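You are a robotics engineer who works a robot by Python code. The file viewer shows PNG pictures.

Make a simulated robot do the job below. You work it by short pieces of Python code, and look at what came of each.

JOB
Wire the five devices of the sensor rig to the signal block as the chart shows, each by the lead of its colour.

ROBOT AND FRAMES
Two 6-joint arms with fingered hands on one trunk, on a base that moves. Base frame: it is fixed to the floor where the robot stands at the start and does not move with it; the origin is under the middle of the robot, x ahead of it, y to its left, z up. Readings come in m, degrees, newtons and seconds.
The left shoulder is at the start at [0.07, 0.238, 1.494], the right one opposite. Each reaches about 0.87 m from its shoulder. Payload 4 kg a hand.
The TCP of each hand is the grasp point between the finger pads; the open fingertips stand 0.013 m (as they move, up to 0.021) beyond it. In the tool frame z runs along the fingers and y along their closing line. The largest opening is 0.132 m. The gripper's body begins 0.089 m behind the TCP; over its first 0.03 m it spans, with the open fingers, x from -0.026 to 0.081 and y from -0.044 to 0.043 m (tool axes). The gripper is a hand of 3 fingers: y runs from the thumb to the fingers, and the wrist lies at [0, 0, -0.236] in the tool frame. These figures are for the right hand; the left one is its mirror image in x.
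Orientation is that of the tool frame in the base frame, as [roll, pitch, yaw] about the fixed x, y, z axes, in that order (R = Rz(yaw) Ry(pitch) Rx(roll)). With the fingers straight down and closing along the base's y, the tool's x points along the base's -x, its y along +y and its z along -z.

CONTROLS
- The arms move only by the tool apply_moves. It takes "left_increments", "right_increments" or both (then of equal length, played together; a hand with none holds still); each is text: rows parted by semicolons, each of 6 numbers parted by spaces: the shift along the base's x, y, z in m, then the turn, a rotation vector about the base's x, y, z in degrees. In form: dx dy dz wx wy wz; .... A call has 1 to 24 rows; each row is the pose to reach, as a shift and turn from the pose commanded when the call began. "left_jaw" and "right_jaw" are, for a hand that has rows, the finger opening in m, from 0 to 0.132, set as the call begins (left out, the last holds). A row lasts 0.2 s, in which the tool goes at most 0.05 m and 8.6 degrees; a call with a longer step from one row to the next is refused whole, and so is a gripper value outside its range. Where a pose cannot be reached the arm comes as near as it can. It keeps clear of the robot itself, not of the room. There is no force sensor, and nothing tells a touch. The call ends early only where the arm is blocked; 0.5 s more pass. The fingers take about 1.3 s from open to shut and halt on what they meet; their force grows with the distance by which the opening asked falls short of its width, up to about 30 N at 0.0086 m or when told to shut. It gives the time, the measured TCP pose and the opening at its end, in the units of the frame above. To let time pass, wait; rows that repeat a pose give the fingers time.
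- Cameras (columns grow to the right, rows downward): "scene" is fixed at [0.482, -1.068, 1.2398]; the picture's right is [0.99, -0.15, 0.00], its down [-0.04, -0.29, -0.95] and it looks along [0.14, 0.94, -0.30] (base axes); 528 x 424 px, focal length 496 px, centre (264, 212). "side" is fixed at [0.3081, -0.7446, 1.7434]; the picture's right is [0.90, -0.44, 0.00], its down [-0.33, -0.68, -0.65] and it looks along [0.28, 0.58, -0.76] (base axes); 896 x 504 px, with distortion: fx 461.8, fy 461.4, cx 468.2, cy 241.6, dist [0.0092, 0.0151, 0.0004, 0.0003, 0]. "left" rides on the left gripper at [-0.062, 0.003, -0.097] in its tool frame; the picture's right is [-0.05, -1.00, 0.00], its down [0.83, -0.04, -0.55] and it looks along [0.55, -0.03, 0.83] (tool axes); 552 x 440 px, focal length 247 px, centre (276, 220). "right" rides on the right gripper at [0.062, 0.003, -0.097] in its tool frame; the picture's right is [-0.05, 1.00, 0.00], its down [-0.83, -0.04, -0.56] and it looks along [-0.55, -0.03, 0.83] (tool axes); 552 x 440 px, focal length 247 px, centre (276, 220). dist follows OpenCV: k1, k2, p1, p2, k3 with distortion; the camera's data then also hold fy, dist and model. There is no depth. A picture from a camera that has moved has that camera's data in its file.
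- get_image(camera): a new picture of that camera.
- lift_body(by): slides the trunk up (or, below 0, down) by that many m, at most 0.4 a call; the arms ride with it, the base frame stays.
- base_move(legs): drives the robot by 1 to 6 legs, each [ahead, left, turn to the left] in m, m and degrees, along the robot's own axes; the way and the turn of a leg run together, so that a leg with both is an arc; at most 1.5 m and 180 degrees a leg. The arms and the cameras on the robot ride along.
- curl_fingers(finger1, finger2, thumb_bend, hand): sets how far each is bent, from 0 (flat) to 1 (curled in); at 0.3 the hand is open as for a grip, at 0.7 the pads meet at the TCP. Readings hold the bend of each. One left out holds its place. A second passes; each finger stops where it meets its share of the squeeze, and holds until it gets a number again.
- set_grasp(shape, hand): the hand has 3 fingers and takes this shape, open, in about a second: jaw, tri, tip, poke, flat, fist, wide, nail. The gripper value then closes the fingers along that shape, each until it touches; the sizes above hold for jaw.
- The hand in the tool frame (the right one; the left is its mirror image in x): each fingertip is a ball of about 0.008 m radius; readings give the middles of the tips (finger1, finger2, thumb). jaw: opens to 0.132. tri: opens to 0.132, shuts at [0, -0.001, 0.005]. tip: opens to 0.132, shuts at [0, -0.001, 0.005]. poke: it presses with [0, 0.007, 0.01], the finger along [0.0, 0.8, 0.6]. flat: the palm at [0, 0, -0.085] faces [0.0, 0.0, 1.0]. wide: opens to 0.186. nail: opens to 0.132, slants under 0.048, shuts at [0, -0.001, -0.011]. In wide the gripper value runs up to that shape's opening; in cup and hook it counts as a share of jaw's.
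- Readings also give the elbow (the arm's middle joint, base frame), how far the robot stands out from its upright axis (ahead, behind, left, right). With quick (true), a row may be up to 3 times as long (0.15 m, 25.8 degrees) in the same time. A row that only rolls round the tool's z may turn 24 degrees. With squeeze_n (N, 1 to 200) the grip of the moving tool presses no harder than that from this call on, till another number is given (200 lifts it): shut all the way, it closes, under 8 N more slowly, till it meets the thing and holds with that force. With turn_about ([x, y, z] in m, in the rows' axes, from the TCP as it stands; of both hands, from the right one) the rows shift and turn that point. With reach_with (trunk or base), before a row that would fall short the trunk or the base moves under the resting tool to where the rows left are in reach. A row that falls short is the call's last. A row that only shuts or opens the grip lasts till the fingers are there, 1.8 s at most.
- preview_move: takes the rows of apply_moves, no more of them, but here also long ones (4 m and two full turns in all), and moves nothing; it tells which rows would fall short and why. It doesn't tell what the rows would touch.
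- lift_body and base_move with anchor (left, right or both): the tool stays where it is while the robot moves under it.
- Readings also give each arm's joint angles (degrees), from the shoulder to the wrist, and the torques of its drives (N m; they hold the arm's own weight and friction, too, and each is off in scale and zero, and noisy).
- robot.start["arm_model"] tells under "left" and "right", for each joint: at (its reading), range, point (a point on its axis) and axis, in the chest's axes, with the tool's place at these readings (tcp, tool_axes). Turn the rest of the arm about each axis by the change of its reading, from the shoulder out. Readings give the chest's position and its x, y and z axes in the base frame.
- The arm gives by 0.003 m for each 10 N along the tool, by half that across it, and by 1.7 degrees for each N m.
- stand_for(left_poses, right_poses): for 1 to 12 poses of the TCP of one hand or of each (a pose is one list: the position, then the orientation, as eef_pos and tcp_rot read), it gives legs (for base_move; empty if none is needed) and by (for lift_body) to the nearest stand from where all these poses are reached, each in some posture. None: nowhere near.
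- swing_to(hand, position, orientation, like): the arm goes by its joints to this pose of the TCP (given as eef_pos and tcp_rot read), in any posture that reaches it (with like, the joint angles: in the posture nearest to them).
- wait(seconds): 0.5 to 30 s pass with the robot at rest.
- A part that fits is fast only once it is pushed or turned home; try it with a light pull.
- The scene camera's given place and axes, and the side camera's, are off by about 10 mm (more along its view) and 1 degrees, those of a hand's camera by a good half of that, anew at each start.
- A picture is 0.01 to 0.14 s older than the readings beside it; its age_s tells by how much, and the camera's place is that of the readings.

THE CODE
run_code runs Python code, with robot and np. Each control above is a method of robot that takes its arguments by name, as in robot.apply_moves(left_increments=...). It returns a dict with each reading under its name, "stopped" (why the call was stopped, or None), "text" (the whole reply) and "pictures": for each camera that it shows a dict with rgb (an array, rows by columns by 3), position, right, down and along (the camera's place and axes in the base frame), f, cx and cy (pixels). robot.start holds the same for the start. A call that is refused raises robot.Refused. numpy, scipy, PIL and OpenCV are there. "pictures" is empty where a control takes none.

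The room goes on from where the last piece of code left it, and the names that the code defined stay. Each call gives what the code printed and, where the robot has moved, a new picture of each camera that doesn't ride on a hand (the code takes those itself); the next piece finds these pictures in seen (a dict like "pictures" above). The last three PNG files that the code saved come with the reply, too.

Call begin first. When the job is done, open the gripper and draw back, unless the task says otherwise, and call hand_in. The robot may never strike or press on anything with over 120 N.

Request:
begin()

```text
The code runs in /workdir/runs/start0.
time: 0.0
left_eef_pos: [0.6011, 0.1568, 1.1501]
left_tcp_rot: [179.9, 0.0, 180.0]
left_opening: 0.1322
left_shape: jaw
left_bend: [0.3, 0.3, 0.3]
left_fingertips: [[-0.0119, 0.0737, 0.0048], [0.0118, 0.0741, 0.0053], [-0.0001, -0.0748, 0.0037]]
left_joint angles: [41.5, -10.4, 0.0, 73.8, -8.6, -115.4, 93.2]
left_joint torques: [20.36, -1.41, -0.3, 5.32, -0.08, 0.42, -0.27]
left_elbow: [0.3012, 0.1803, 1.2789]
right_eef_pos: [0.3181, -0.5373, 0.9844]
right_tcp_rot: [179.9, -0.1, -179.9]
right_opening: 0.1319
right_shape: jaw
right_bend: [0.3, 0.3, 0.3]
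right_fingertips: [[0.0118, 0.0737, 0.0049], [-0.012, 0.0743, 0.0048], [0.0004, -0.0748, 0.0038]]
right_joint angles: [-29.5, 68.8, 0.0, 95.4, 66.1, -62.5, -84.3]
right_joint torques: [4.11, 12.23, 0.2, 1.99, -0.03, 0.1, 0.03]
right_elbow: [0.0395, -0.5361, 1.3799]
trunk travel left (down, up): [-0.94, 0.0]
robot x, y, heading: [-0.0035, -0.0005, -0.1]
stands out: [0.689, 0.235, 0.299, 0.624]
chest position: [0.0027, -0.0021, 1.4939]
chest axes: [[1.0, 0.0, -0.0022], [0.0, 1.0, 0.0014], [0.0022, -0.0014, 1.0]]
at 0 s; pictures: scene, side
```

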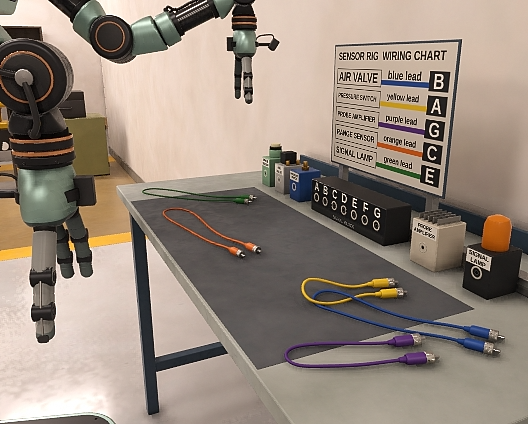

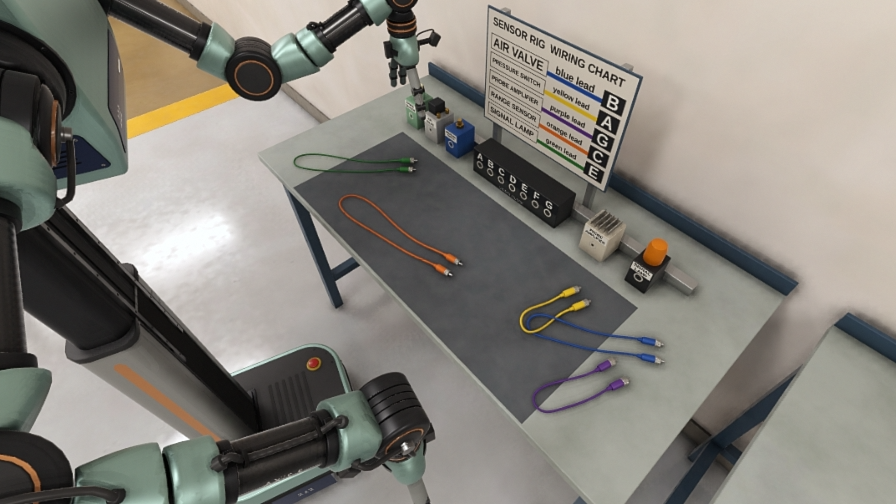

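```python
import json
from PIL import Image
print({k:v for k,v in robot.start.items() if k not in('pictures','text')})
def save(p,name,s=2,crop=None):
    im=Image.fromarray(p['rgb'] if isinstance(p,dict) else p)
    if crop: im=im.crop(crop)
    im=im.resize((int(im.width*s),int(im.height*s)),Image.LANCZOS); im.save(name)
def gi(c):
    r=robot.get_image(camera=c); return r['pictures'][c]
P={c:gi(c) for c in ['left','right','scene','side']}
for c in P: print(c,{k:v for k,v in P[c].items() if k!='rgb'})
save(P['left'],'l.png');save(P['scene'],'sc.png',3,(130,20,528,400));save(P['side'],'si.png',3,(260,0,720,430))
```

```text
{'stopped': None, 'time': 0.0, 'left_eef_pos': [0.6011, 0.1568, 1.1501], 'left_tcp_rot': [179.9, 0.0, 180.0], 'left_opening': 0.1322, 'left_shape': 'jaw', 'left_bend': [0.3, 0.3, 0.3], 'left_fingertips': [[-0.0119, 0.0737, 0.0048], [0.0118, 0.0741, 0.0053], [-0.0001, -0.0748, 0.0037]], 'left_joint angles': [41.5, -10.4, 0.0, 73.8, -8.6, -115.4, 93.2], 'left_joint torques': [20.36, -1.41, -0.3, 5.32, -0.08, 0.42, -0.27], 'left_elbow': [0.3012, 0.1803, 1.2789], 'right_eef_pos': [0.3181, -0.5373, 0.9844], 'right_tcp_rot': [179.9, -0.1, -179.9], 'right_opening': 0.1319, 'right_shape': 'jaw', 'right_bend': [0.3, 0.3, 0.3], 'right_fingertips': [[0.0118, 0.0737, 0.0049], [-0.012, 0.0743, 0.0048], [0.0004, -0.0748, 0.0038]], 'right_joint angles': [-29.5, 68.8, 0.0, 95.4, 66.1, -62.5, -84.3], 'right_joint torques': [4.11, 12.23, 0.2, 1.99, -0.03, 0.1, 0.03], 'right_elbow': [0.0395, -0.5361, 1.3799], 'trunk travel left (down, up)': [-0.94, 0.0], 'robot x, y, heading': [-0.0035, -0.0005, -0.1], 'stands out': [0.689, 0.235, 0.299, 0.624], 'chest position': [0.0027, -0.0021, 1.4939], 'chest axes': [[1.0, 0.0, -0.0022], [0.0, 1.0, 0.0014], [0.0022, -0.0014, 1.0]],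 'arm_model': {'left': {'at': [41.54, -10.37, 0.0, 73.81, -8.59, -115.42, 93.19], 'range': [[-66.0, 170.0], [-23.0, 147.0], [0.0, 0.0], [2.0, 144.0], [-164.0, 164.0], [-115.0, 115.0], [-172.0, 172.0]], 'point': [[0.0666, 0.17, 0.0004], [0.0666, 0.2398, 0.0003], [0.1295, 0.2224, -0.0704], [0.2986, 0.1818, -0.2153], [0.402, 0.1715, -0.1982], [0.595, 0.1609, -0.1051], [0.5953, 0.1608, -0.1601]], 'axis': [[0.0, -1.0, 0.0014], [0.747, 0.0009, 0.6649], [0.0, 0.0, 0.0], [-0.1197, -0.9835, 0.1359], [-0.8997, 0.0496, -0.4337], [-0.0557, -0.9984, 0.0013], [-0.0048, 0.0016, 1.0]], 'slides': [False, False, False, False, False, False, False], 'tcp': [0.5961, 0.1605, -0.3415], 'tool_axes': [[-1.0, 0.0, -0.0048], [0.0, 1.0, -0.0016], [0.0048, -0.0016, -1.0]]}, 'right': {'at': [-29.52, 68.79, 0.0, 95.37, 66.08, -62.49, -84.34], 'range': [[-66.0, 170.0], [-23.0, 147.0], [0.0, 0.0], [2.0, 144.0], [-164.0, 164.0], [-115.0, 115.0], [-172.0, 172.0]], 'point': [[0.0666, -0.1658, 0.0008], [0.0666, -0.2356, 0.0009], [0.0496, -0.3253, -0.0293], [0.0358, -0.5346, -0.1144], [0.1222, -0.5536, -0.1714], [0.3119, -0.535, -0.2699], [0.3121, -0.5351, -0.3249]], 'axis': [[0.0, -1.0, 0.0014], [-0.8713, 0.0007, 0.4907], [0.0, 0.0, 0.0], [0.4575, -0.3606, 0.8128], [0.8841, 0.0867, -0.4591], [0.0985, -0.9951, 0.0019], [0.0033, -0.0016, -1.0]], 'slides': [False, False, False, False, False, False, False], 'tcp': [0.3127, -0.5354, -0.5063], 'tool_axes': [[-1.0, 0.0, -0.0033], [0.0, 1.0, -0.0016], [0.0033, -0.0016, -1.0]]}}}
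left {'position': array([0.6619, 0.1609, 1.2466]), 'right': array([ 0.0526, -0.9987, -0.0018]), 'down': array([-0.8306, -0.0448,  0.5551]), 'along': array([-0.5544, -0.0277, -0.8318]), 'f': 247.0, 'cx': 276.0, 'cy': 220.0, 'age_s': 0.077}
right {'position': array([ 0.2549, -0.5352,  1.081 ]), 'right': array([0.0518, 0.9986, 0.0013]), 'down': array([ 0.8305, -0.0438,  0.5554]), 'along': array([ 0.5547, -0.0276, -0.8316]), 'f': 247.0, 'cx': 276.0, 'cy': 220.0, 'age_s': 0.09}
scene {'position': array([ 0.482 , -1.068 ,  1.2398]), 'right': array([ 0.9893, -0.1457,  0.    ]), 'down': array([-0.0432, -0.2936, -0.9549]), 'along': array([ 0.1391,  0.9448, -0.2968]), 'f': 496.5, 'cx': 264.0, 'cy': 212.0, 'age_s': 0.08}
side {'position': array([ 0.3081, -0.7446,  1.7434]), 'right': array([ 0.8989, -0.4381,  0.    ]), 'down': array([-0.3334, -0.684 , -0.6489]), 'along': array([ 0.2843,  0.5833, -0.7609]), 'f': 461.8, 'cx': 468.2, 'cy': 241.6, 'fy': 461.4, 'dist': array([0.0092, 0.0151, 0.0004, 0.0003, 0.    ]), 'model': 'radial', 'age_s': 0.088}
at 0 s; pictures: l.png, sc.png, si.png
```

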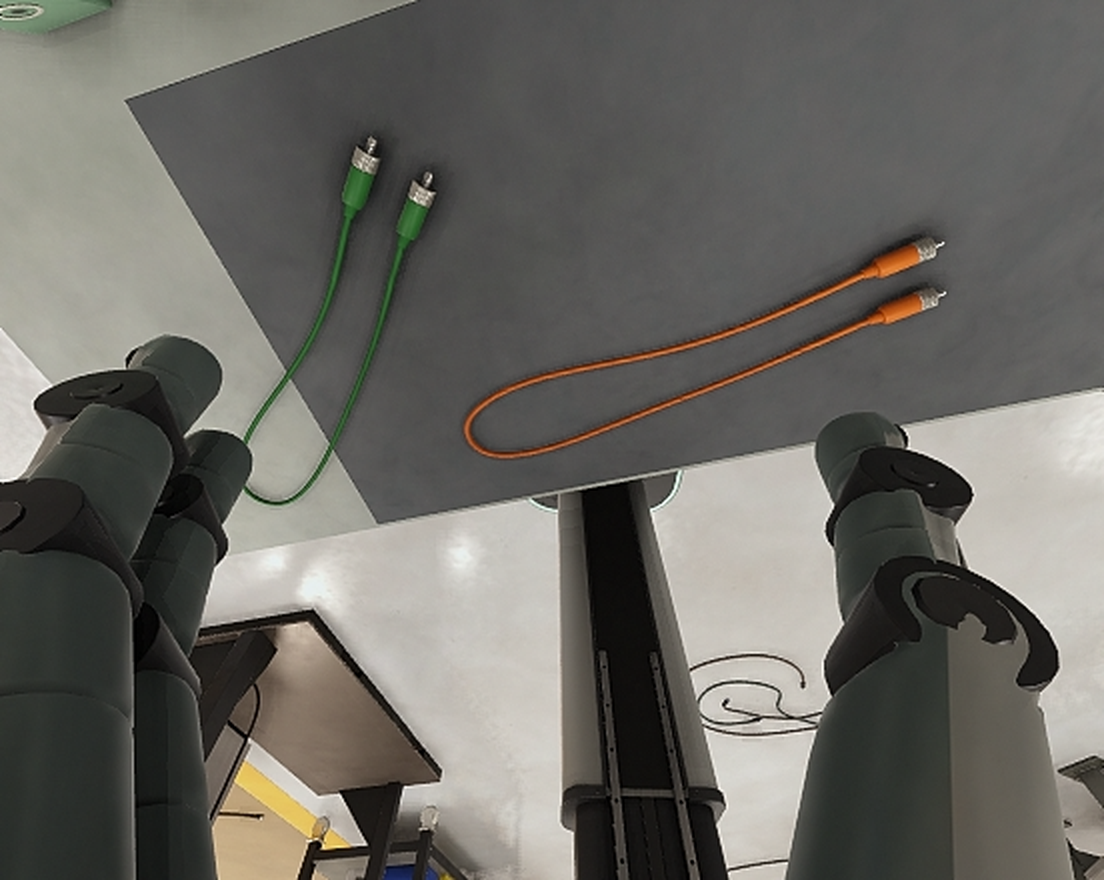

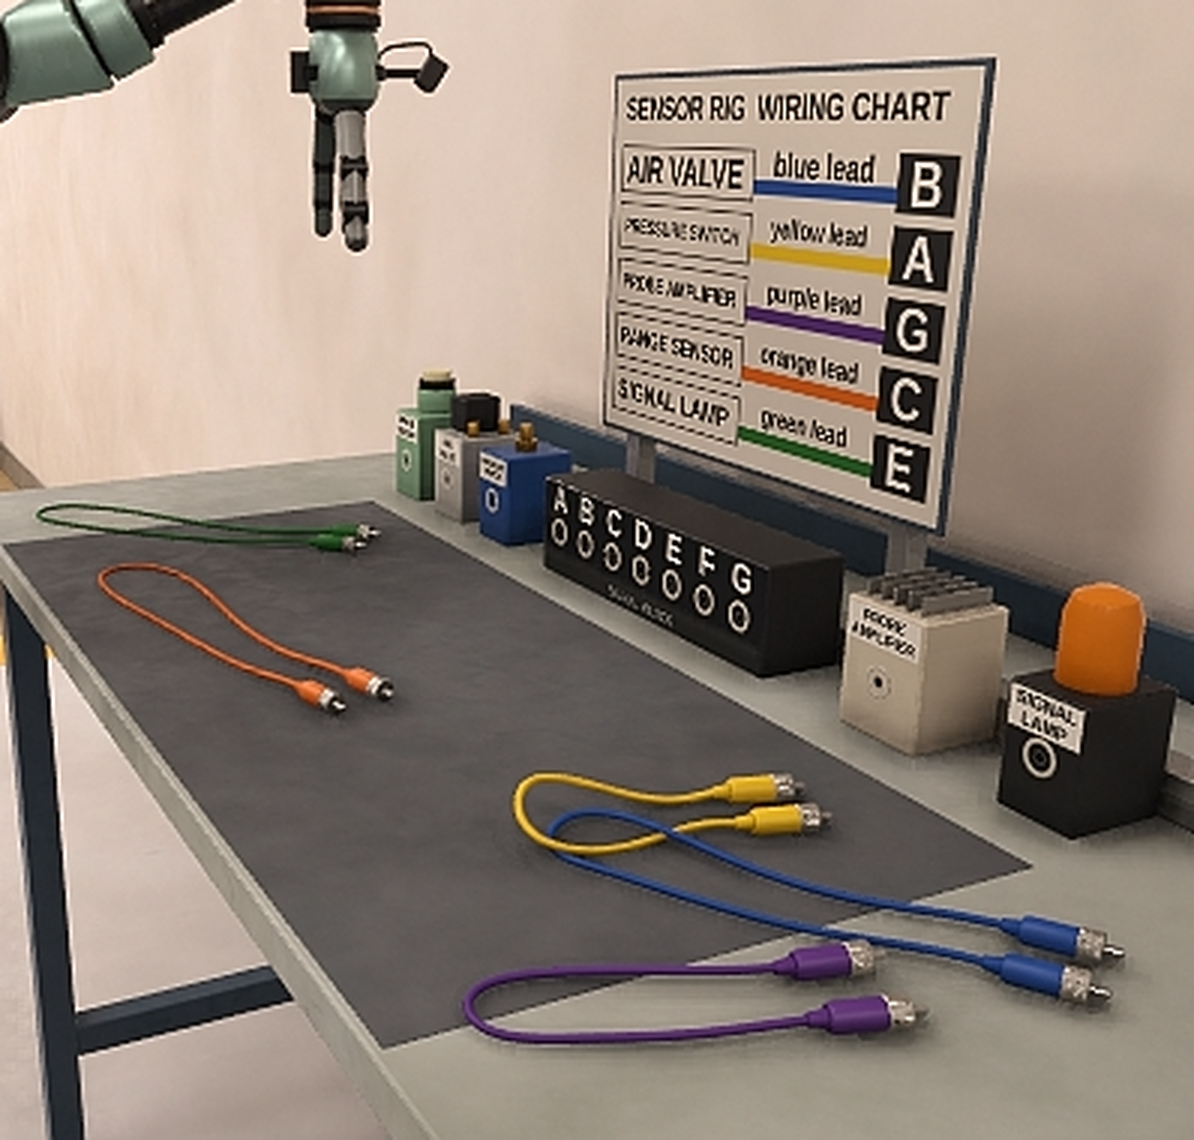

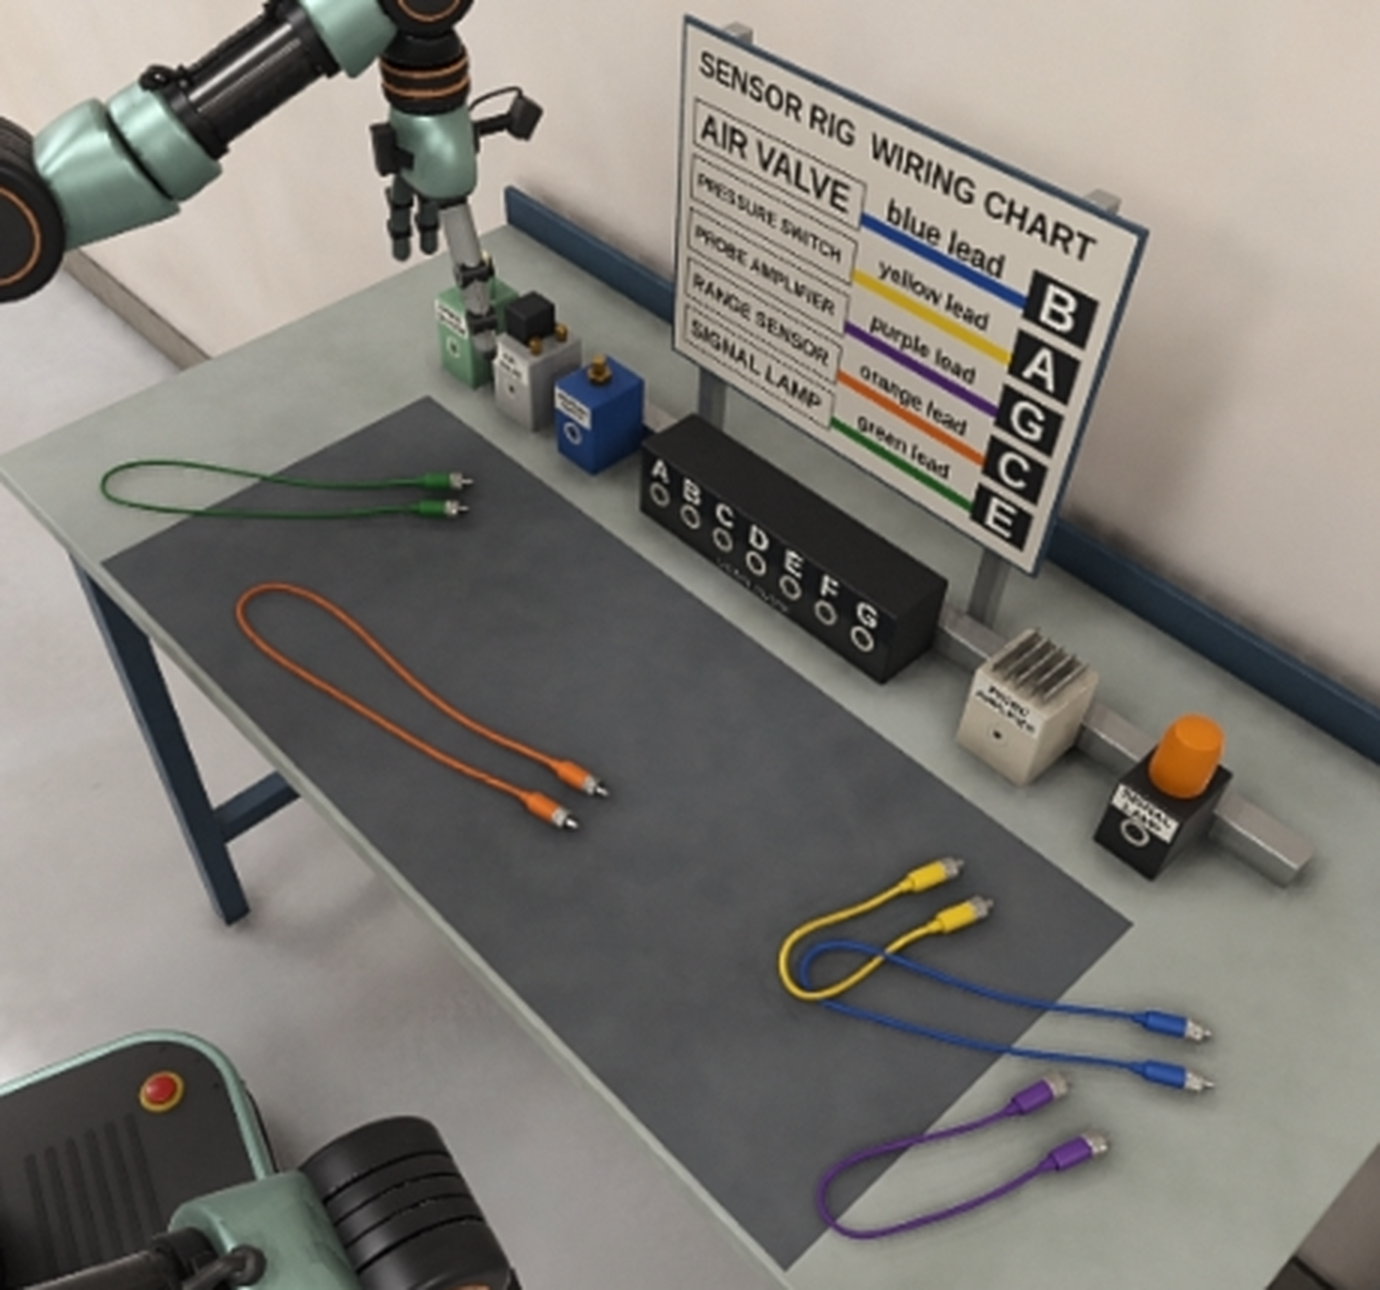

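```python
import cv2
from scipy.spatial.transform import Rotation as Rot
np.set_printoptions(precision=4,suppress=True,linewidth=160)
def ray(p,u,v):
    fy=p.get('fy',p['f'])
    if 'dist' in p:
        K=np.array([[p['f'],0,p['cx']],[0,fy,p['cy']],[0,0,1]])
        x,y=cv2.undistortPoints(np.array([[[u,v]]],float),K,np.array(p['dist']))[0,0]
    else: x,y=(u-p['cx'])/p['f'],(v-p['cy'])/fy
    d=p['along']+x*p['right']+y*p['down']; return np.array(p['position']),d/np.linalg.norm(d)
def tri(obs):
    A=np.zeros((3,3));b=np.zeros(3);rs=[]
    for p,u,v in obs:
        o,d=ray(p,u,v);M=np.eye(3)-np.outer(d,d);A+=M;b+=M@o;rs.append((o,M))
    X=np.linalg.solve(A,b)
    return X,np.array([np.linalg.norm(M@(X-o)) for o,M in rs])
def onz(p,u,v,z):
    o,d=ray(p,u,v);return o+d*(z-o[2])/d[2]
def proj(p,X):
    q=np.array(X)-p['position'];z=q@p['along']
    return np.stack([p['cx']+p['f']*(q@p['right'])/z,p['cy']+p.get('fy',p['f'])*(q@p['down'])/z],-1)
sc=lambda u,v:(P['scene'],130+u/3,20+v/3)
si=lambda u,v:(P['side'],260+u/3,v/3)
pts={'range':((406,460),(454,348)),'valve':((445,477),(512,389)),'press':((491,501),(572,433)),'A':((560,532),(659,494)),'B':((585,544),(691,517)),'C':((612,557),(723,539)),'E':((671,584),(790,587)),'G':((739,617),(862,638)),'amp':((878,682),(997,735)),'lamp':((1038,757),(1135,832)),
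'matFR':((1031,866),(1133,923)),'matNR':((386,1047),(786,1270)),'matFL':((378,502),(429,397)),'matNL':((5,545),(104,564)),
'or1':((392,692),(606,792)),'or2':((343,710),(576,825)),'y1':((803,788),(962,864)),'y2':((830,820),(992,903)),'b1':((1123,950),(1210,1034)),'b2':((1110,995),(1213,1084)),'p2':((928,1015),(1110,1140)),'g1':((379,533),(471,481)),'g2':((366,545),(467,509)),'blocktop':((770,565),(886,627))}
for k,(a,b) in pts.items(): print(k,*tri([sc(*a),si(*b)]))
save(P['right'],'r.png')
```

```text
range [0.7054 0.4698 0.8837] [0.0077 0.0077]
valve [0.7305 0.3708 0.8877] [0.0075 0.0075]
press [0.7588 0.283  0.8837] [0.0084 0.0084]
A [0.7946 0.1604 0.8851] [0.0091 0.0091]
B [0.8056 0.1166 0.8862] [0.0088 0.0088]
C [0.818  0.0769 0.8858] [0.0087 0.0087]
E [ 0.8408 -0.0066  0.8873] [0.0091 0.0091]
G [ 0.8653 -0.0878  0.8863] [0.0093 0.0093]
amp [ 0.9039 -0.2303  0.8884] [0.0099 0.0099]
lamp [ 0.9388 -0.3572  0.8905] [0.0096 0.0096]
matFR [ 0.9115 -0.4055  0.85  ] [0.0099 0.0099]
matNR [ 0.5469 -0.5103  0.8454] [0.0106 0.0106]
matFL [0.6708 0.4591 0.8407] [0.0106 0.0106]
matNL [0.2972 0.3459 0.8422] [0.0082 0.0082]
or1 [ 0.6053 -0.1197  0.8556] [0.0098 0.0098]
or2 [ 0.5701 -0.1363  0.8513] [0.0091 0.0091]
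y1 [ 0.8243 -0.3059  0.8551] [0.0101 0.0101]
y2 [ 0.8243 -0.3452  0.8537] [0.0098 0.0098]
b1 [ 0.8951 -0.5066  0.8608] [0.0117 0.0117]
b2 [ 0.8714 -0.5359  0.858 ] [0.0105 0.0105]
p2 [ 0.7839 -0.5362  0.8559] [0.0114 0.0114]
g1 [0.6521 0.2935 0.8536] [0.0085 0.0085]
g2 [0.6342 0.2575 0.8524] [0.0095 0.0095]
blocktop [ 0.8657 -0.1223  0.9341] [0.015 0.015]
at 0 s; pictures: r.png
```

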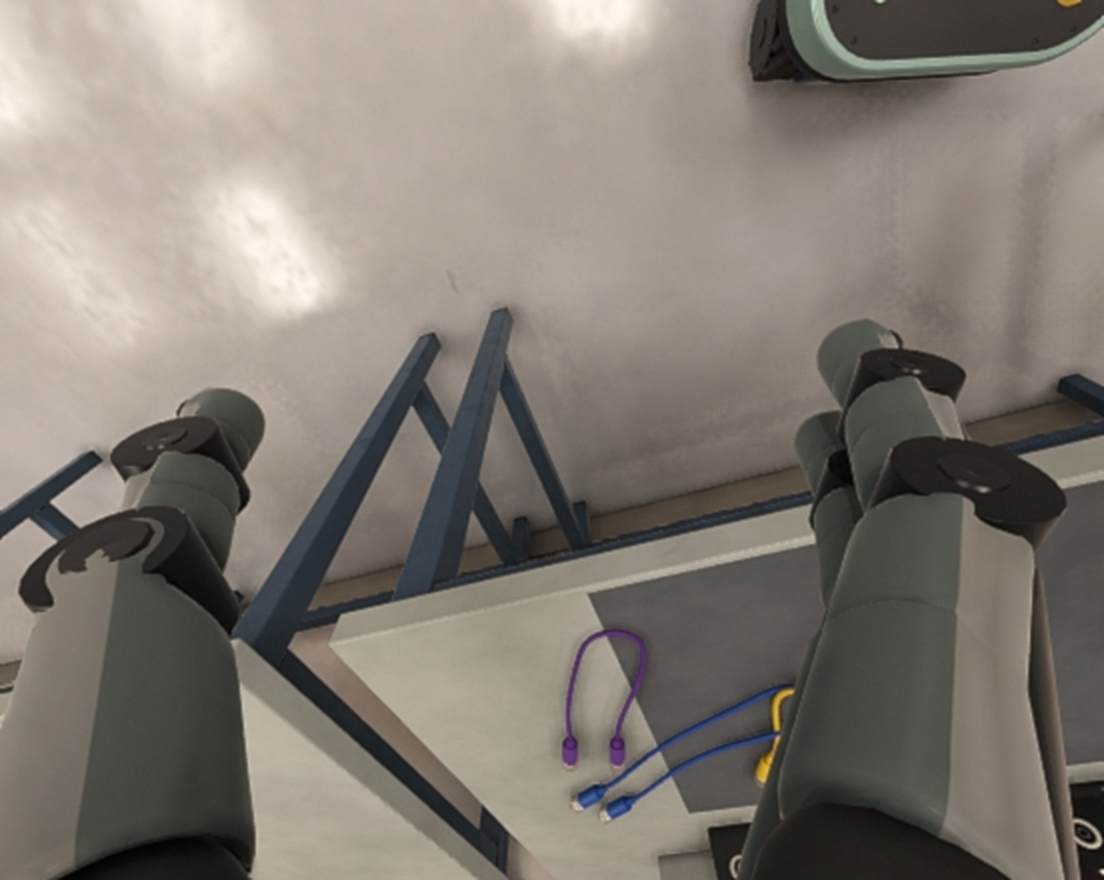

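```python
A0=np.radians(15.8)
def uv(p): return np.array([p[0]*np.cos(A0)+p[1]*np.sin(A0),-p[0]*np.sin(A0)+p[1]*np.cos(A0),p[2]])
S=P['side'];C=P['scene']
print('leg left near foot',uv(onz(S,337,306,0)),uv(onz(C,154,413,0)))
for z in (0.15,0.2,0.25,0.3): print(z,'base corner',onz(S,335,350,z),onz(S,353,385,z),onz(S,313,364,z))
print('table corners',uv(onz(S,259,153,0.845)),uv(onz(S,786,295,0.845)),uv(onz(S,581,503,0.845)))
R_=P['right']
print('right near corner',uv(onz(R_,338/2,617/2,0.845)),'feet',uv(onz(R_,503/2,310/2,0)),uv(onz(R_,430/2,335/2,0)))
print('base from right cam',[onz(R_,u/2,v/2,0.25) for u,v in [(850,78),(1000,68),(790,10)]])
for k,(a,b) in {'chartTL':((617,72),(686,16)),'chartTR':((996,58),(1148,230)),'chartBR':((944,536),(1034,575)),'lamptop':((1103,588),(1193,725)),'rangetop':((436,375),(490,258))}.items():
    X,e=tri([sc(*a),si(*b)]);print(k,uv(X),e)
save(P['side'],'si.png',2,(0,0,500,504))
print(robot.start['text'][-600:])
```

```text
leg left near foot [0.401  0.4158 0.    ] [0.4266 0.3875 0.    ]
0.15 base corner [0.216  0.2136 0.15  ] [0.237  0.0508 0.15  ] [0.128  0.1938 0.15  ]
0.2 base corner [0.2189 0.1835 0.2   ] [0.2392 0.0258 0.2   ] [0.1336 0.1643 0.2   ]
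0.25 base corner [0.2218 0.1535 0.25  ] [0.2414 0.0009 0.25  ] [0.1393 0.1349 0.25  ]
0.3 base corner [0.2246 0.1234 0.3   ] [ 0.2437 -0.0241  0.3   ] [0.145  0.1054 0.3   ]
table corners [0.3655 0.4609 0.845 ] [ 1.0435 -0.8389  0.845 ] [ 0.3553 -0.7981  0.845 ]
right near corner [ 0.3489 -0.8393  0.845 ] feet [ 0.417  -0.8065  0.    ] [ 0.4175 -0.9876  0.    ]
base from right cam [array([ 0.2397, -0.1278,  0.25  ]), array([0.2391, 0.0711, 0.25  ]), array([ 0.1643, -0.2244,  0.25  ])]
chartTL [0.901  0.0202 1.2709] [0.0072 0.0072]
chartTR [ 0.9061 -0.4118  1.2686] [0.0077 0.0077]
chartBR [ 0.9096 -0.4069  0.9578] [0.0097 0.0097]
lamptop [ 0.8424 -0.5944  0.9833] [0.0107 0.0107]
rangetop [0.8424 0.244  0.9778] [0.0006 0.0006]
.9, -0.1, -179.9]
right_opening: 0.1319
right_shape: jaw
right_bend: [0.3, 0.3, 0.3]
right_fingertips: [[0.0118, 0.0737, 0.0049], [-0.012, 0.0743, 0.0048], [0.0004, -0.0748, 0.0038]]
right_joint angles: [-29.5, 68.8, 0.0, 95.4, 66.1, -62.5, -84.3]
right_joint torques: [4.11, 12.23, 0.2, 1.99, -0.03, 0.1, 0.03]
right_elbow: [0.0395, -0.5361, 1.3799]
trunk travel left (down, up): [-0.94, 0.0]
robot x, y, heading: [-0.0035, -0.0005, -0.1]
stands out: [0.689, 0.235, 0.299, 0.624]
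chest position: [0.0027, -0.0021, 1.4939]
chest axes: [[1.0, 0.0, -0.0022], [0.0, 1.0, 0.0014], [0.0022, -0.0014, 1.0]]
at 0 s; pictures: si.png
```

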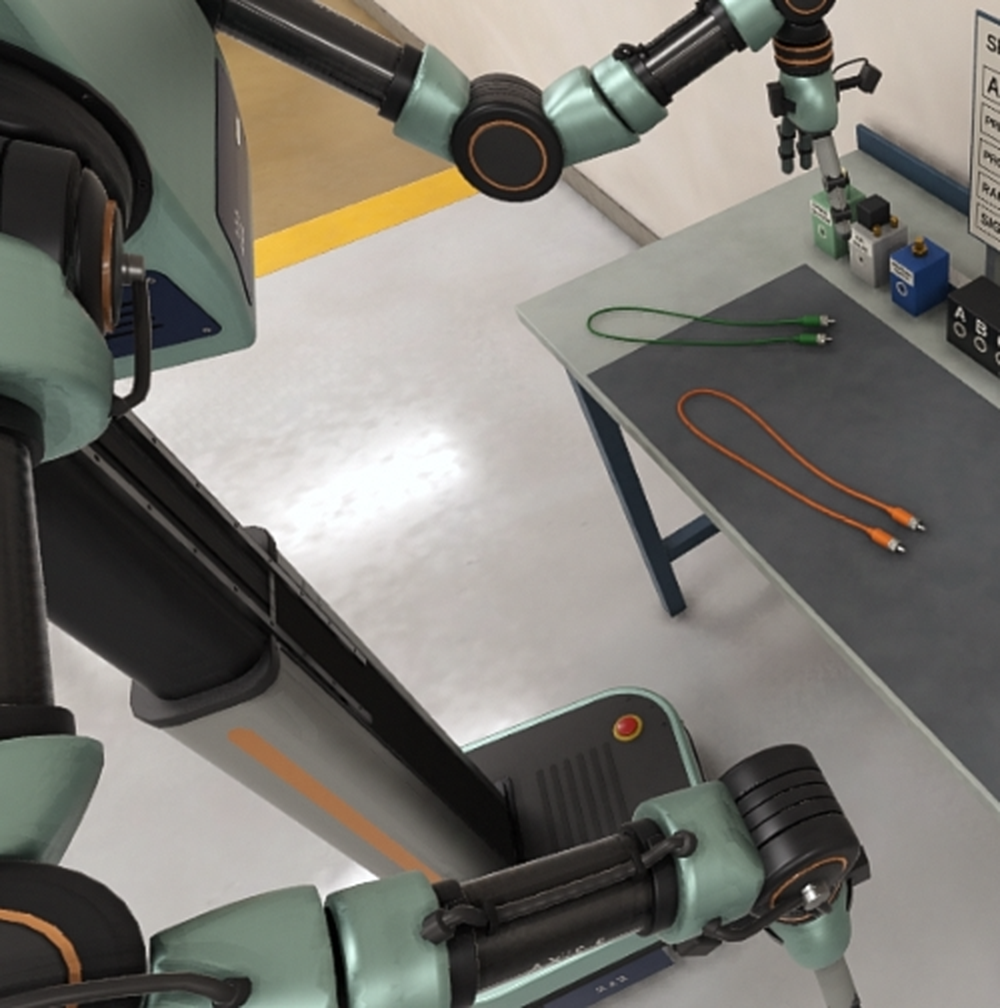

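```python
from scipy.optimize import least_squares
ST=dict(robot.start)
def upd(r):
    ST.update({k:v for k,v in r.items() if k not in('pictures',)}); 
    if r.get('stopped'): print('STOPPED:',r['stopped'])
    return r
RT=Rot.from_euler('z',A0).as_matrix()   # table frame -> base frame
def pose(h,r=None):
    r=r or ST
    return RT.T@np.array(r[h+'_eef_pos']),RT.T@Rot.from_euler('xyz',r[h+'_tcp_rot'],degrees=True).as_matrix()
def Rd(h,yaw=0,tilt=0,roll=0):
    # fingers down, camera behind looking along table yaw; tilt>0 fingers lean forward
    B=np.diag([-1.,1,-1]) if h=='right' else np.diag([1.,-1,-1])
    return Rot.from_euler('ZYX',[yaw,-tilt,roll],degrees=True).as_matrix()@B
def ypr(h,R):
    e=Rot.from_matrix(R@Rd(h).T).as_euler('ZYX',degrees=True);return np.array([e[0],-e[1],e[2]])
def fmt(rows): return '; '.join(' '.join('%.5f'%x for x in r) for r in rows)
def mkrows(h,way,step=0.04,astep=7.5):
    p0,R0=pose(h);rows=[];pp,Rp=p0,R0
    for p,R in way:
        p=pp if p is None else np.array(p,float);R=Rp if R is None else R
        rv=Rot.from_matrix(R@Rp.T).as_rotvec()
        n=max(1,int(np.ceil(max(np.linalg.norm(p-pp)/step,np.degrees(np.linalg.norm(rv))/astep))))
        for i in range(1,n+1):
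            rows.append((pp+(p-pp)*i/n,Rot.from_rotvec(rv*i/n).as_matrix()@Rp))
        pp,Rp=p,R
    return p0,R0,rows
def enc(p0,R0,rows): return fmt([np.r_[RT@(p-p0),RT@Rot.from_matrix(R@R0.T).as_rotvec(degrees=True)] for p,R in rows])
def path(h,way,step=0.04,astep=7.5,jaw=None,**kw):
    p0,R0,rows=mkrows(h,way,step,astep)
    while rows:
        ch,rows=rows[:24],rows[24:]
        a={h+'_increments':enc(p0,R0,ch)}
        if jaw is not None: a[h+'_jaw']=jaw;jaw=None
        r=upd(robot.apply_moves(**a,**kw))
        e=np.linalg.norm(pose(h)[0]-ch[-1][0])
        if r['stopped'] or e>0.006:
            print('short by',e,r['text'][:300]);return False
        p0,R0=ch[-1]
    return True
def go(h,p=None,R=None,**kw): return path(h,[(p,R)],**kw)
def show(h):
    p,R=pose(h);print(h,p,ypr(h,R).round(1),'open',ST[h+'_opening'],'q',ST[h+'_joint angles'],'t',ST['time'])
def jaw(h,w,n=1,**kw):
    return upd(robot.apply_moves(**{h+'_increments':'; '.join(['0 0 0 0 0 0']*n),h+'_jaw':w},**kw))
AM=robot.start['arm_model']
def fk(h,q):
    m=AM[h];R=np.eye(3);t=np.zeros(3);pts=[]
    for i in range(7):
        a=np.array(m['axis'][i]);c=np.array(m['point'][i]);pts.append(R@c+t)
        if not a.any(): continue
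        Ri=Rot.from_rotvec(a/np.linalg.norm(a)*np.radians(q[i]-m['at'][i])).as_matrix()
        t=t+R@(c-Ri@c);R=R@Ri
    return R@np.array(m['tcp'])+t,R@np.array(m['tool_axes']).T,np.array(pts)
def ik(h,p,R,stand,q0=None):
    # stand=(u,v,heading,chest z) in table frame
    Rc=Rot.from_euler('z',stand[2],degrees=True).as_matrix();c=np.array([stand[0],stand[1],stand[3]])
    pc=Rc.T@(np.array(p)-c);Rr=Rc.T@R;idx=[0,1,3,4,5,6]
    q0=np.array(q0 if q0 is not None else ST[h+'_joint angles'],float)
    def f(x):
        q=np.zeros(7);q[idx]=x;a,B,_=fk(h,q);return np.r_[a-pc,0.2*Rot.from_matrix(B@Rr.T).as_rotvec()]
    rg=np.array(AM[h]['range'])[idx]
    s=least_squares(f,np.clip(q0[idx],rg[:,0]+.1,rg[:,1]-.1),bounds=(rg[:,0],rg[:,1]));q=np.zeros(7);q[idx]=s.x
    return q.round(0),round(np.linalg.norm(s.fun),4),(Rc@fk(h,q)[2][3]+c).round(2)
for st in [(0.17,-0.2,0,1.36),(0.17,-0.2,0,1.30)]:
  print(st)
  for h,p,y in [('right',(0.78,-0.6,0.886),0),('right',(0.78,-0.32,0.886),0),('right',(0.78,-0.235,0.886),0),('right',(0.78,-0.15,0.886),0),('right',(0.68,-0.72,0.853),-45),('right',(0.51,-0.25,0.853),-80),('right',(0.6,-0.4,1.05),0),('left',(0.78,0.26,0.886),0),('left',(0.78,-0.15,0.886),0),('left',(0.66,0.07,0.853),-20),('left',(0.6,0.05,1.05),0)]:
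    print(h,p,*ik(h,p,Rd(h,y),st,[30,10,0,70,0,-90,-85]))
show('left');show('right')
```

```text
(0.17, -0.2, 0, 1.36)
right (0.78, -0.6, 0.886) [  45.   17.    0.   42.   12.  -88. -102.] 0.0 [ 0.47 -0.53  1.16]
right (0.78, -0.32, 0.886) [ 42. -12.   0.  48.  -9. -91. -82.] 0.0 [ 0.47 -0.37  1.15]
right (0.78, -0.235, 0.886) [ 49. -20.   0.  33. -13. -84. -74.] 0.0 [ 0.48 -0.33  1.18]
right (0.78, -0.15, 0.886) [ 62. -23.   0.   7.  -6. -68. -67.] 0.0243 [ 0.51 -0.31  1.25]
right (0.68, -0.72, 0.853) [ 27.  33.   0.  55.  29. -87. -63.] 0.0 [ 0.39 -0.61  1.13]
right (0.51, -0.25, 0.853) [  -8.  -23.    0.  105.  -11. -102.  -14.] 0.0585 [ 0.23 -0.31  1.06]
right (0.6, -0.4, 1.05) [   6.  -23.    0.  127.  -32. -115. -108.] 0.058 [ 0.3  -0.31  1.07]
left (0.78, 0.26, 0.886) [  52.   21.    0.   27.   13.  -81. -109.] 0.0 [0.49 0.15 1.2 ]
left (0.78, -0.15, 0.886) [ 47. -19.   0.  37. -13. -85. -75.] 0.0 [ 0.48 -0.06  1.18]
left (0.66, 0.07, 0.853) [  14.    5.    0.   87.    5. -101. -110.] 0.0 [0.34 0.07 1.06]
left (0.6, 0.05, 1.05) [   7.   30.    0.  127.   46. -115.  -64.] 0.0578 [0.3  0.2  1.09]
(0.17, -0.2, 0, 1.3)
right (0.78, -0.6, 0.886) [  44.   18.    0.   53.   13.  -99. -101.] 0.0 [ 0.47 -0.53  1.1 ]
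right (0.78, -0.32, 0.886) [  42.  -13.    0.   59.  -10. -101.  -83.] 0.0 [ 0.47 -0.36  1.09]
right (0.78, -0.235, 0.886) [ 47. -21.   0.  48. -14. -96. -76.] 0.0 [ 0.47 -0.32  1.12]
right (0.78, -0.15, 0.886) [ 71. -23.   0.   2.  -2. -74. -68.] 0.0258 [ 0.53 -0.31  1.23]
right (0.68, -0.72, 0.853) [ 26.  36.   0.  65.  32. -96. -59.] 0.0 [ 0.38 -0.63  1.08]
right (0.51, -0.25, 0.853) [  -5.  -23.    0.  113.  -10. -114.  -14.] 0.0704 [ 0.24 -0.31  1.  ]
right (0.6, -0.4, 1.05) [  12.   34.    0.  133.   59. -115.  -52.] 0.0854 [ 0.32 -0.62  1.05]
left (0.78, 0.26, 0.886) [  48.   23.    0.   44.   15.  -94. -106.] 0.0 [0.48 0.16 1.13]
left (0.78, -0.15, 0.886) [ 46. -20.   0.  50. -14. -97. -77.] 0.0 [ 0.47 -0.07  1.11]
left (0.66, 0.07, 0.853) [  16.    5.    0.   95.    5. -111. -110.] 0.0 [0.36 0.07 1.  ]
left (0.6, 0.05, 1.05) [  13.   41.    0.  131.   63. -115.  -52.] 0.0668 [0.32 0.25 1.07]
left [ 0.6211 -0.0128  1.1501] [164.2  -0.   -0.1] open 0.1322 q [41.5, -10.4, 0.0, 73.8, -8.6, -115.4, 93.2] t 0.0
right [ 0.1598 -0.6036  0.9844] [-15.7  -0.1   0.1] open 0.1319 q [-29.5, 68.8, 0.0, 95.4, 66.1, -62.5, -84.3] t 0.0
at 0 s; pictures: none, as the robot has not moved
```

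```python
st0=(0,0,-15.8,1.494)
pl=RT.T@np.array([0.50,0.27,1.06]);pr=RT.T@np.array([0.48,-0.32,1.06])
print(ik('left',pl,Rd('left',-15.8),st0,[30,10,0,70,0,-90,-85]),ik('right',pr,Rd('right',-15.8),st0,[30,10,0,70,0,-90,-85]))
path('left',[(RT.T@np.array([0.56,0.22,1.09]),Rd('left',100)),(pl,Rd('left',10)),(pl,Rd('left',-15.8))],astep=8)
path('right',[(RT.T@np.array([0.34,-0.5,1.06]),None),(pr,Rd('right',-15.8))])
show('left');show('right');print(ST['stands out'],ST['chest position'])
```

```text
(array([  19.,    5.,    0.,   94.,    5., -113.,  -90.]), np.float64(0.0), array([0.26, 0.21, 1.2 ])) (array([  15.,   16.,    0.,   97.,   16., -112.,  -88.]), np.float64(0.0), array([ 0.08, -0.36,  1.21]))
short by 0.24164055950936708 time: 7.7
left_eef_pos: [0.4977, 0.2716, 1.0609]
left_tcp_rot: [-180.0, 0.3, 0.0]
left_opening: 0.1322
left_shape: jaw
left_bend: [0.3, 0.3, 0.3]
left_fingertips: [[-0.0119, 0.0737, 0.0048], [0.0118, 0.0741, 0.0053], [-0.0001, -0.0748, 0.0037]]
left_joint angles: [17.8, 6.4, 0.0, 95.7, 6.8, -113.6, 
left [0.5528 0.1258 1.0609] [-15.8  -0.3   0. ] open 0.1322 q [17.8, 6.4, 0.0, 95.7, 6.8, -113.6, -89.3] t 7.7
right [ 0.1827 -0.5832  1.0352] [-15.7  -0.1   0.1] open 0.1319 q [-37.6, 87.1, 0.0, 104.0, 76.8, -54.4, -72.7] t 7.7
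[0.538, 0.235, 0.358, 0.62] [0.0009, -0.0016, 1.4942]
at 8 s; pictures: scene, side
```

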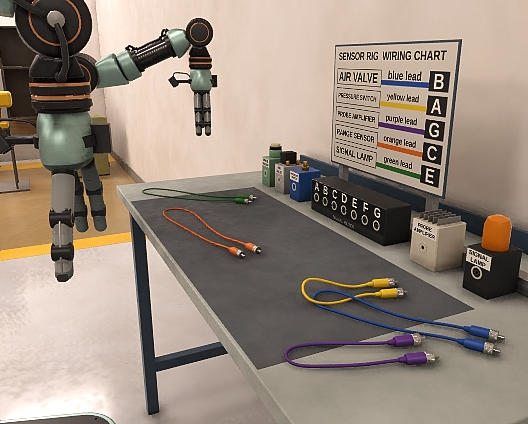

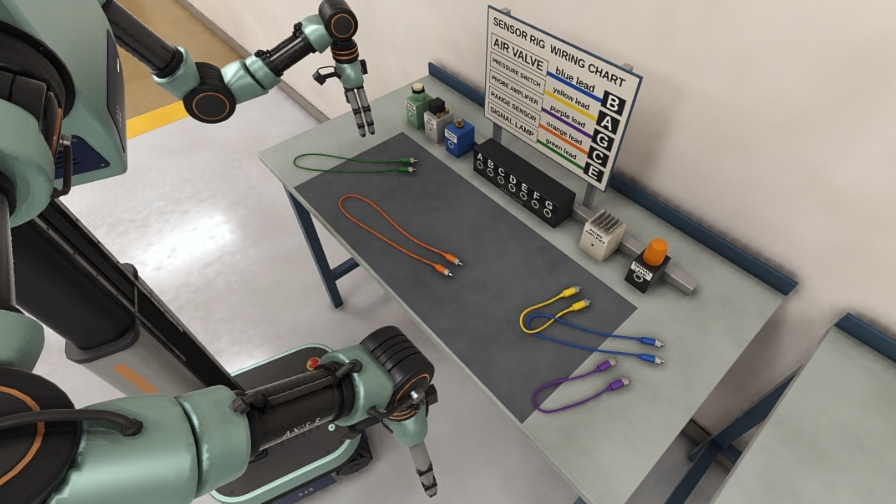

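```python
print(ST['text'][-500:])
path('right',[(RT.T@np.array([0.36,-0.5,0.99]),None),(RT.T@np.array([0.45,-0.36,1.0]),None),(pr,Rd('right',-15.8))])
show('right');print(ST['stands out'],ST['chest position'])
```

```text
elbow: [0.0836, -0.5586, 1.466]
right hand out of reach, approached as far as the arm can: row 3 (row 3: the arm can't take that pose from this posture; short by 0.025 m and 0.0 degrees)
right joints allow a turn about the tool's z of: [240.0, -100.0]
trunk travel left (down, up): [-0.94, 0.0]
robot x, y, heading: [-0.0035, -0.0005, -0.1]
stands out: [0.538, 0.235, 0.358, 0.62]
chest position: [0.0009, -0.0016, 1.4942]
chest axes: [[1.0, 0.0, -0.0015], [0.0, 1.0, 0.0014], [0.0015, -0.0014, 1.0]]
right [ 0.3746 -0.4354  1.0624] [-15.7  -0.1   0.1] open 0.1319 q [14.3, 15.6, 0.0, 99.3, 16.6, -113.2, -87.3] t 11.0
[0.539, 0.235, 0.359, 0.404] [0.0046, 0.0001, 1.493]
at 11 s; pictures: scene, side
```

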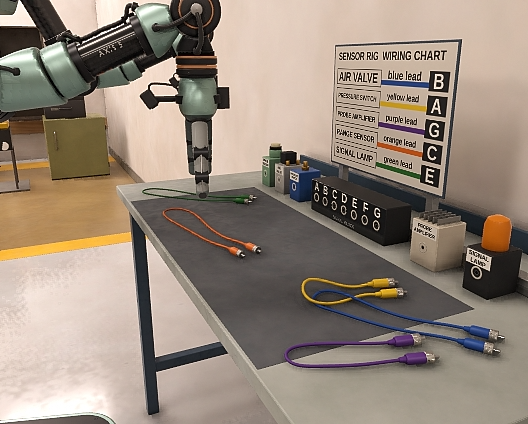

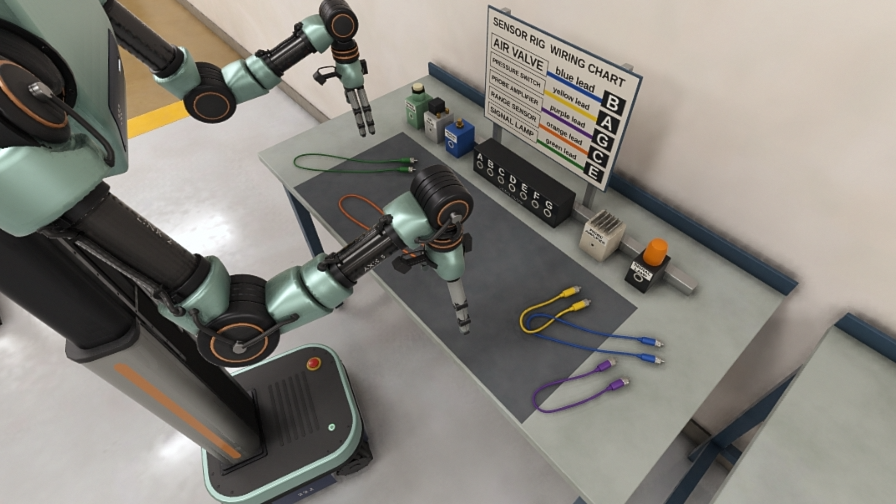

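```python
def stand():
    x,y,hd=ST['robot x, y, heading'];p=uv([x,y,0]);return (p[0],p[1],hd-np.degrees(A0),ST['chest position'][2])
def drive(u,v,hd=0,**kw):
    s=stand();a=np.radians(s[2]);d=np.array([u-s[0],v-s[1]])
    leg=[float(d[0]*np.cos(a)+d[1]*np.sin(a)),float(-d[0]*np.sin(a)+d[1]*np.cos(a)),float(hd-s[2])]
    if abs(leg[2])<0.7: leg[2]=0.
    r=upd(robot.base_move(legs=[leg],**kw));print('stand',np.array(stand()));return r
upd(robot.base_move(legs=[[0,0,15.9]]));print(stand())
drive(0.19,-0.25)
show('left');show('right')
def cap(h):
    r=robot.get_image(camera=h);upd(r);p=dict(r['pictures'][h])
    for k in('position','right','down','along'): p[k]=RT.T@np.array(p[k])
    if h in('left','right'): p['tp'],p['tR']=pose(h)
    p['h']=h
    return p
def savef(p,name,s=2):
    a=p['rgb'];
    if p['h']=='right': a=a[::-1,::-1]
    save(np.ascontiguousarray(a),name,s)
L=cap('left');R_=cap('right');save(L,'l.png');save(R_,'r.png')
print(robot.get_image(camera='left').keys())
```

```text
(np.float64(-0.002280247733988773), np.float64(2.168574737169244e-05), np.float64(0.0), 1.493)
stand [ 0.1884 -0.2518  0.1     1.4944]
left [0.6892 0.0214 1.0603] [-0.  -0.2 -0.2] open 0.1322 q [17.7, 6.4, 0.0, 95.8, 6.7, -113.7, -89.3] t 15.3
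right [ 0.6699 -0.5691  1.0618] [ 0.  -0.1  0.1] open 0.1319 q [14.3, 15.6, 0.0, 99.4, 16.6, -113.2, -87.2] t 15.3
dict_keys(['stopped', 'text', 'taken', 'pictures'])
at 15 s; pictures: scene, side, l.png, r.png
```

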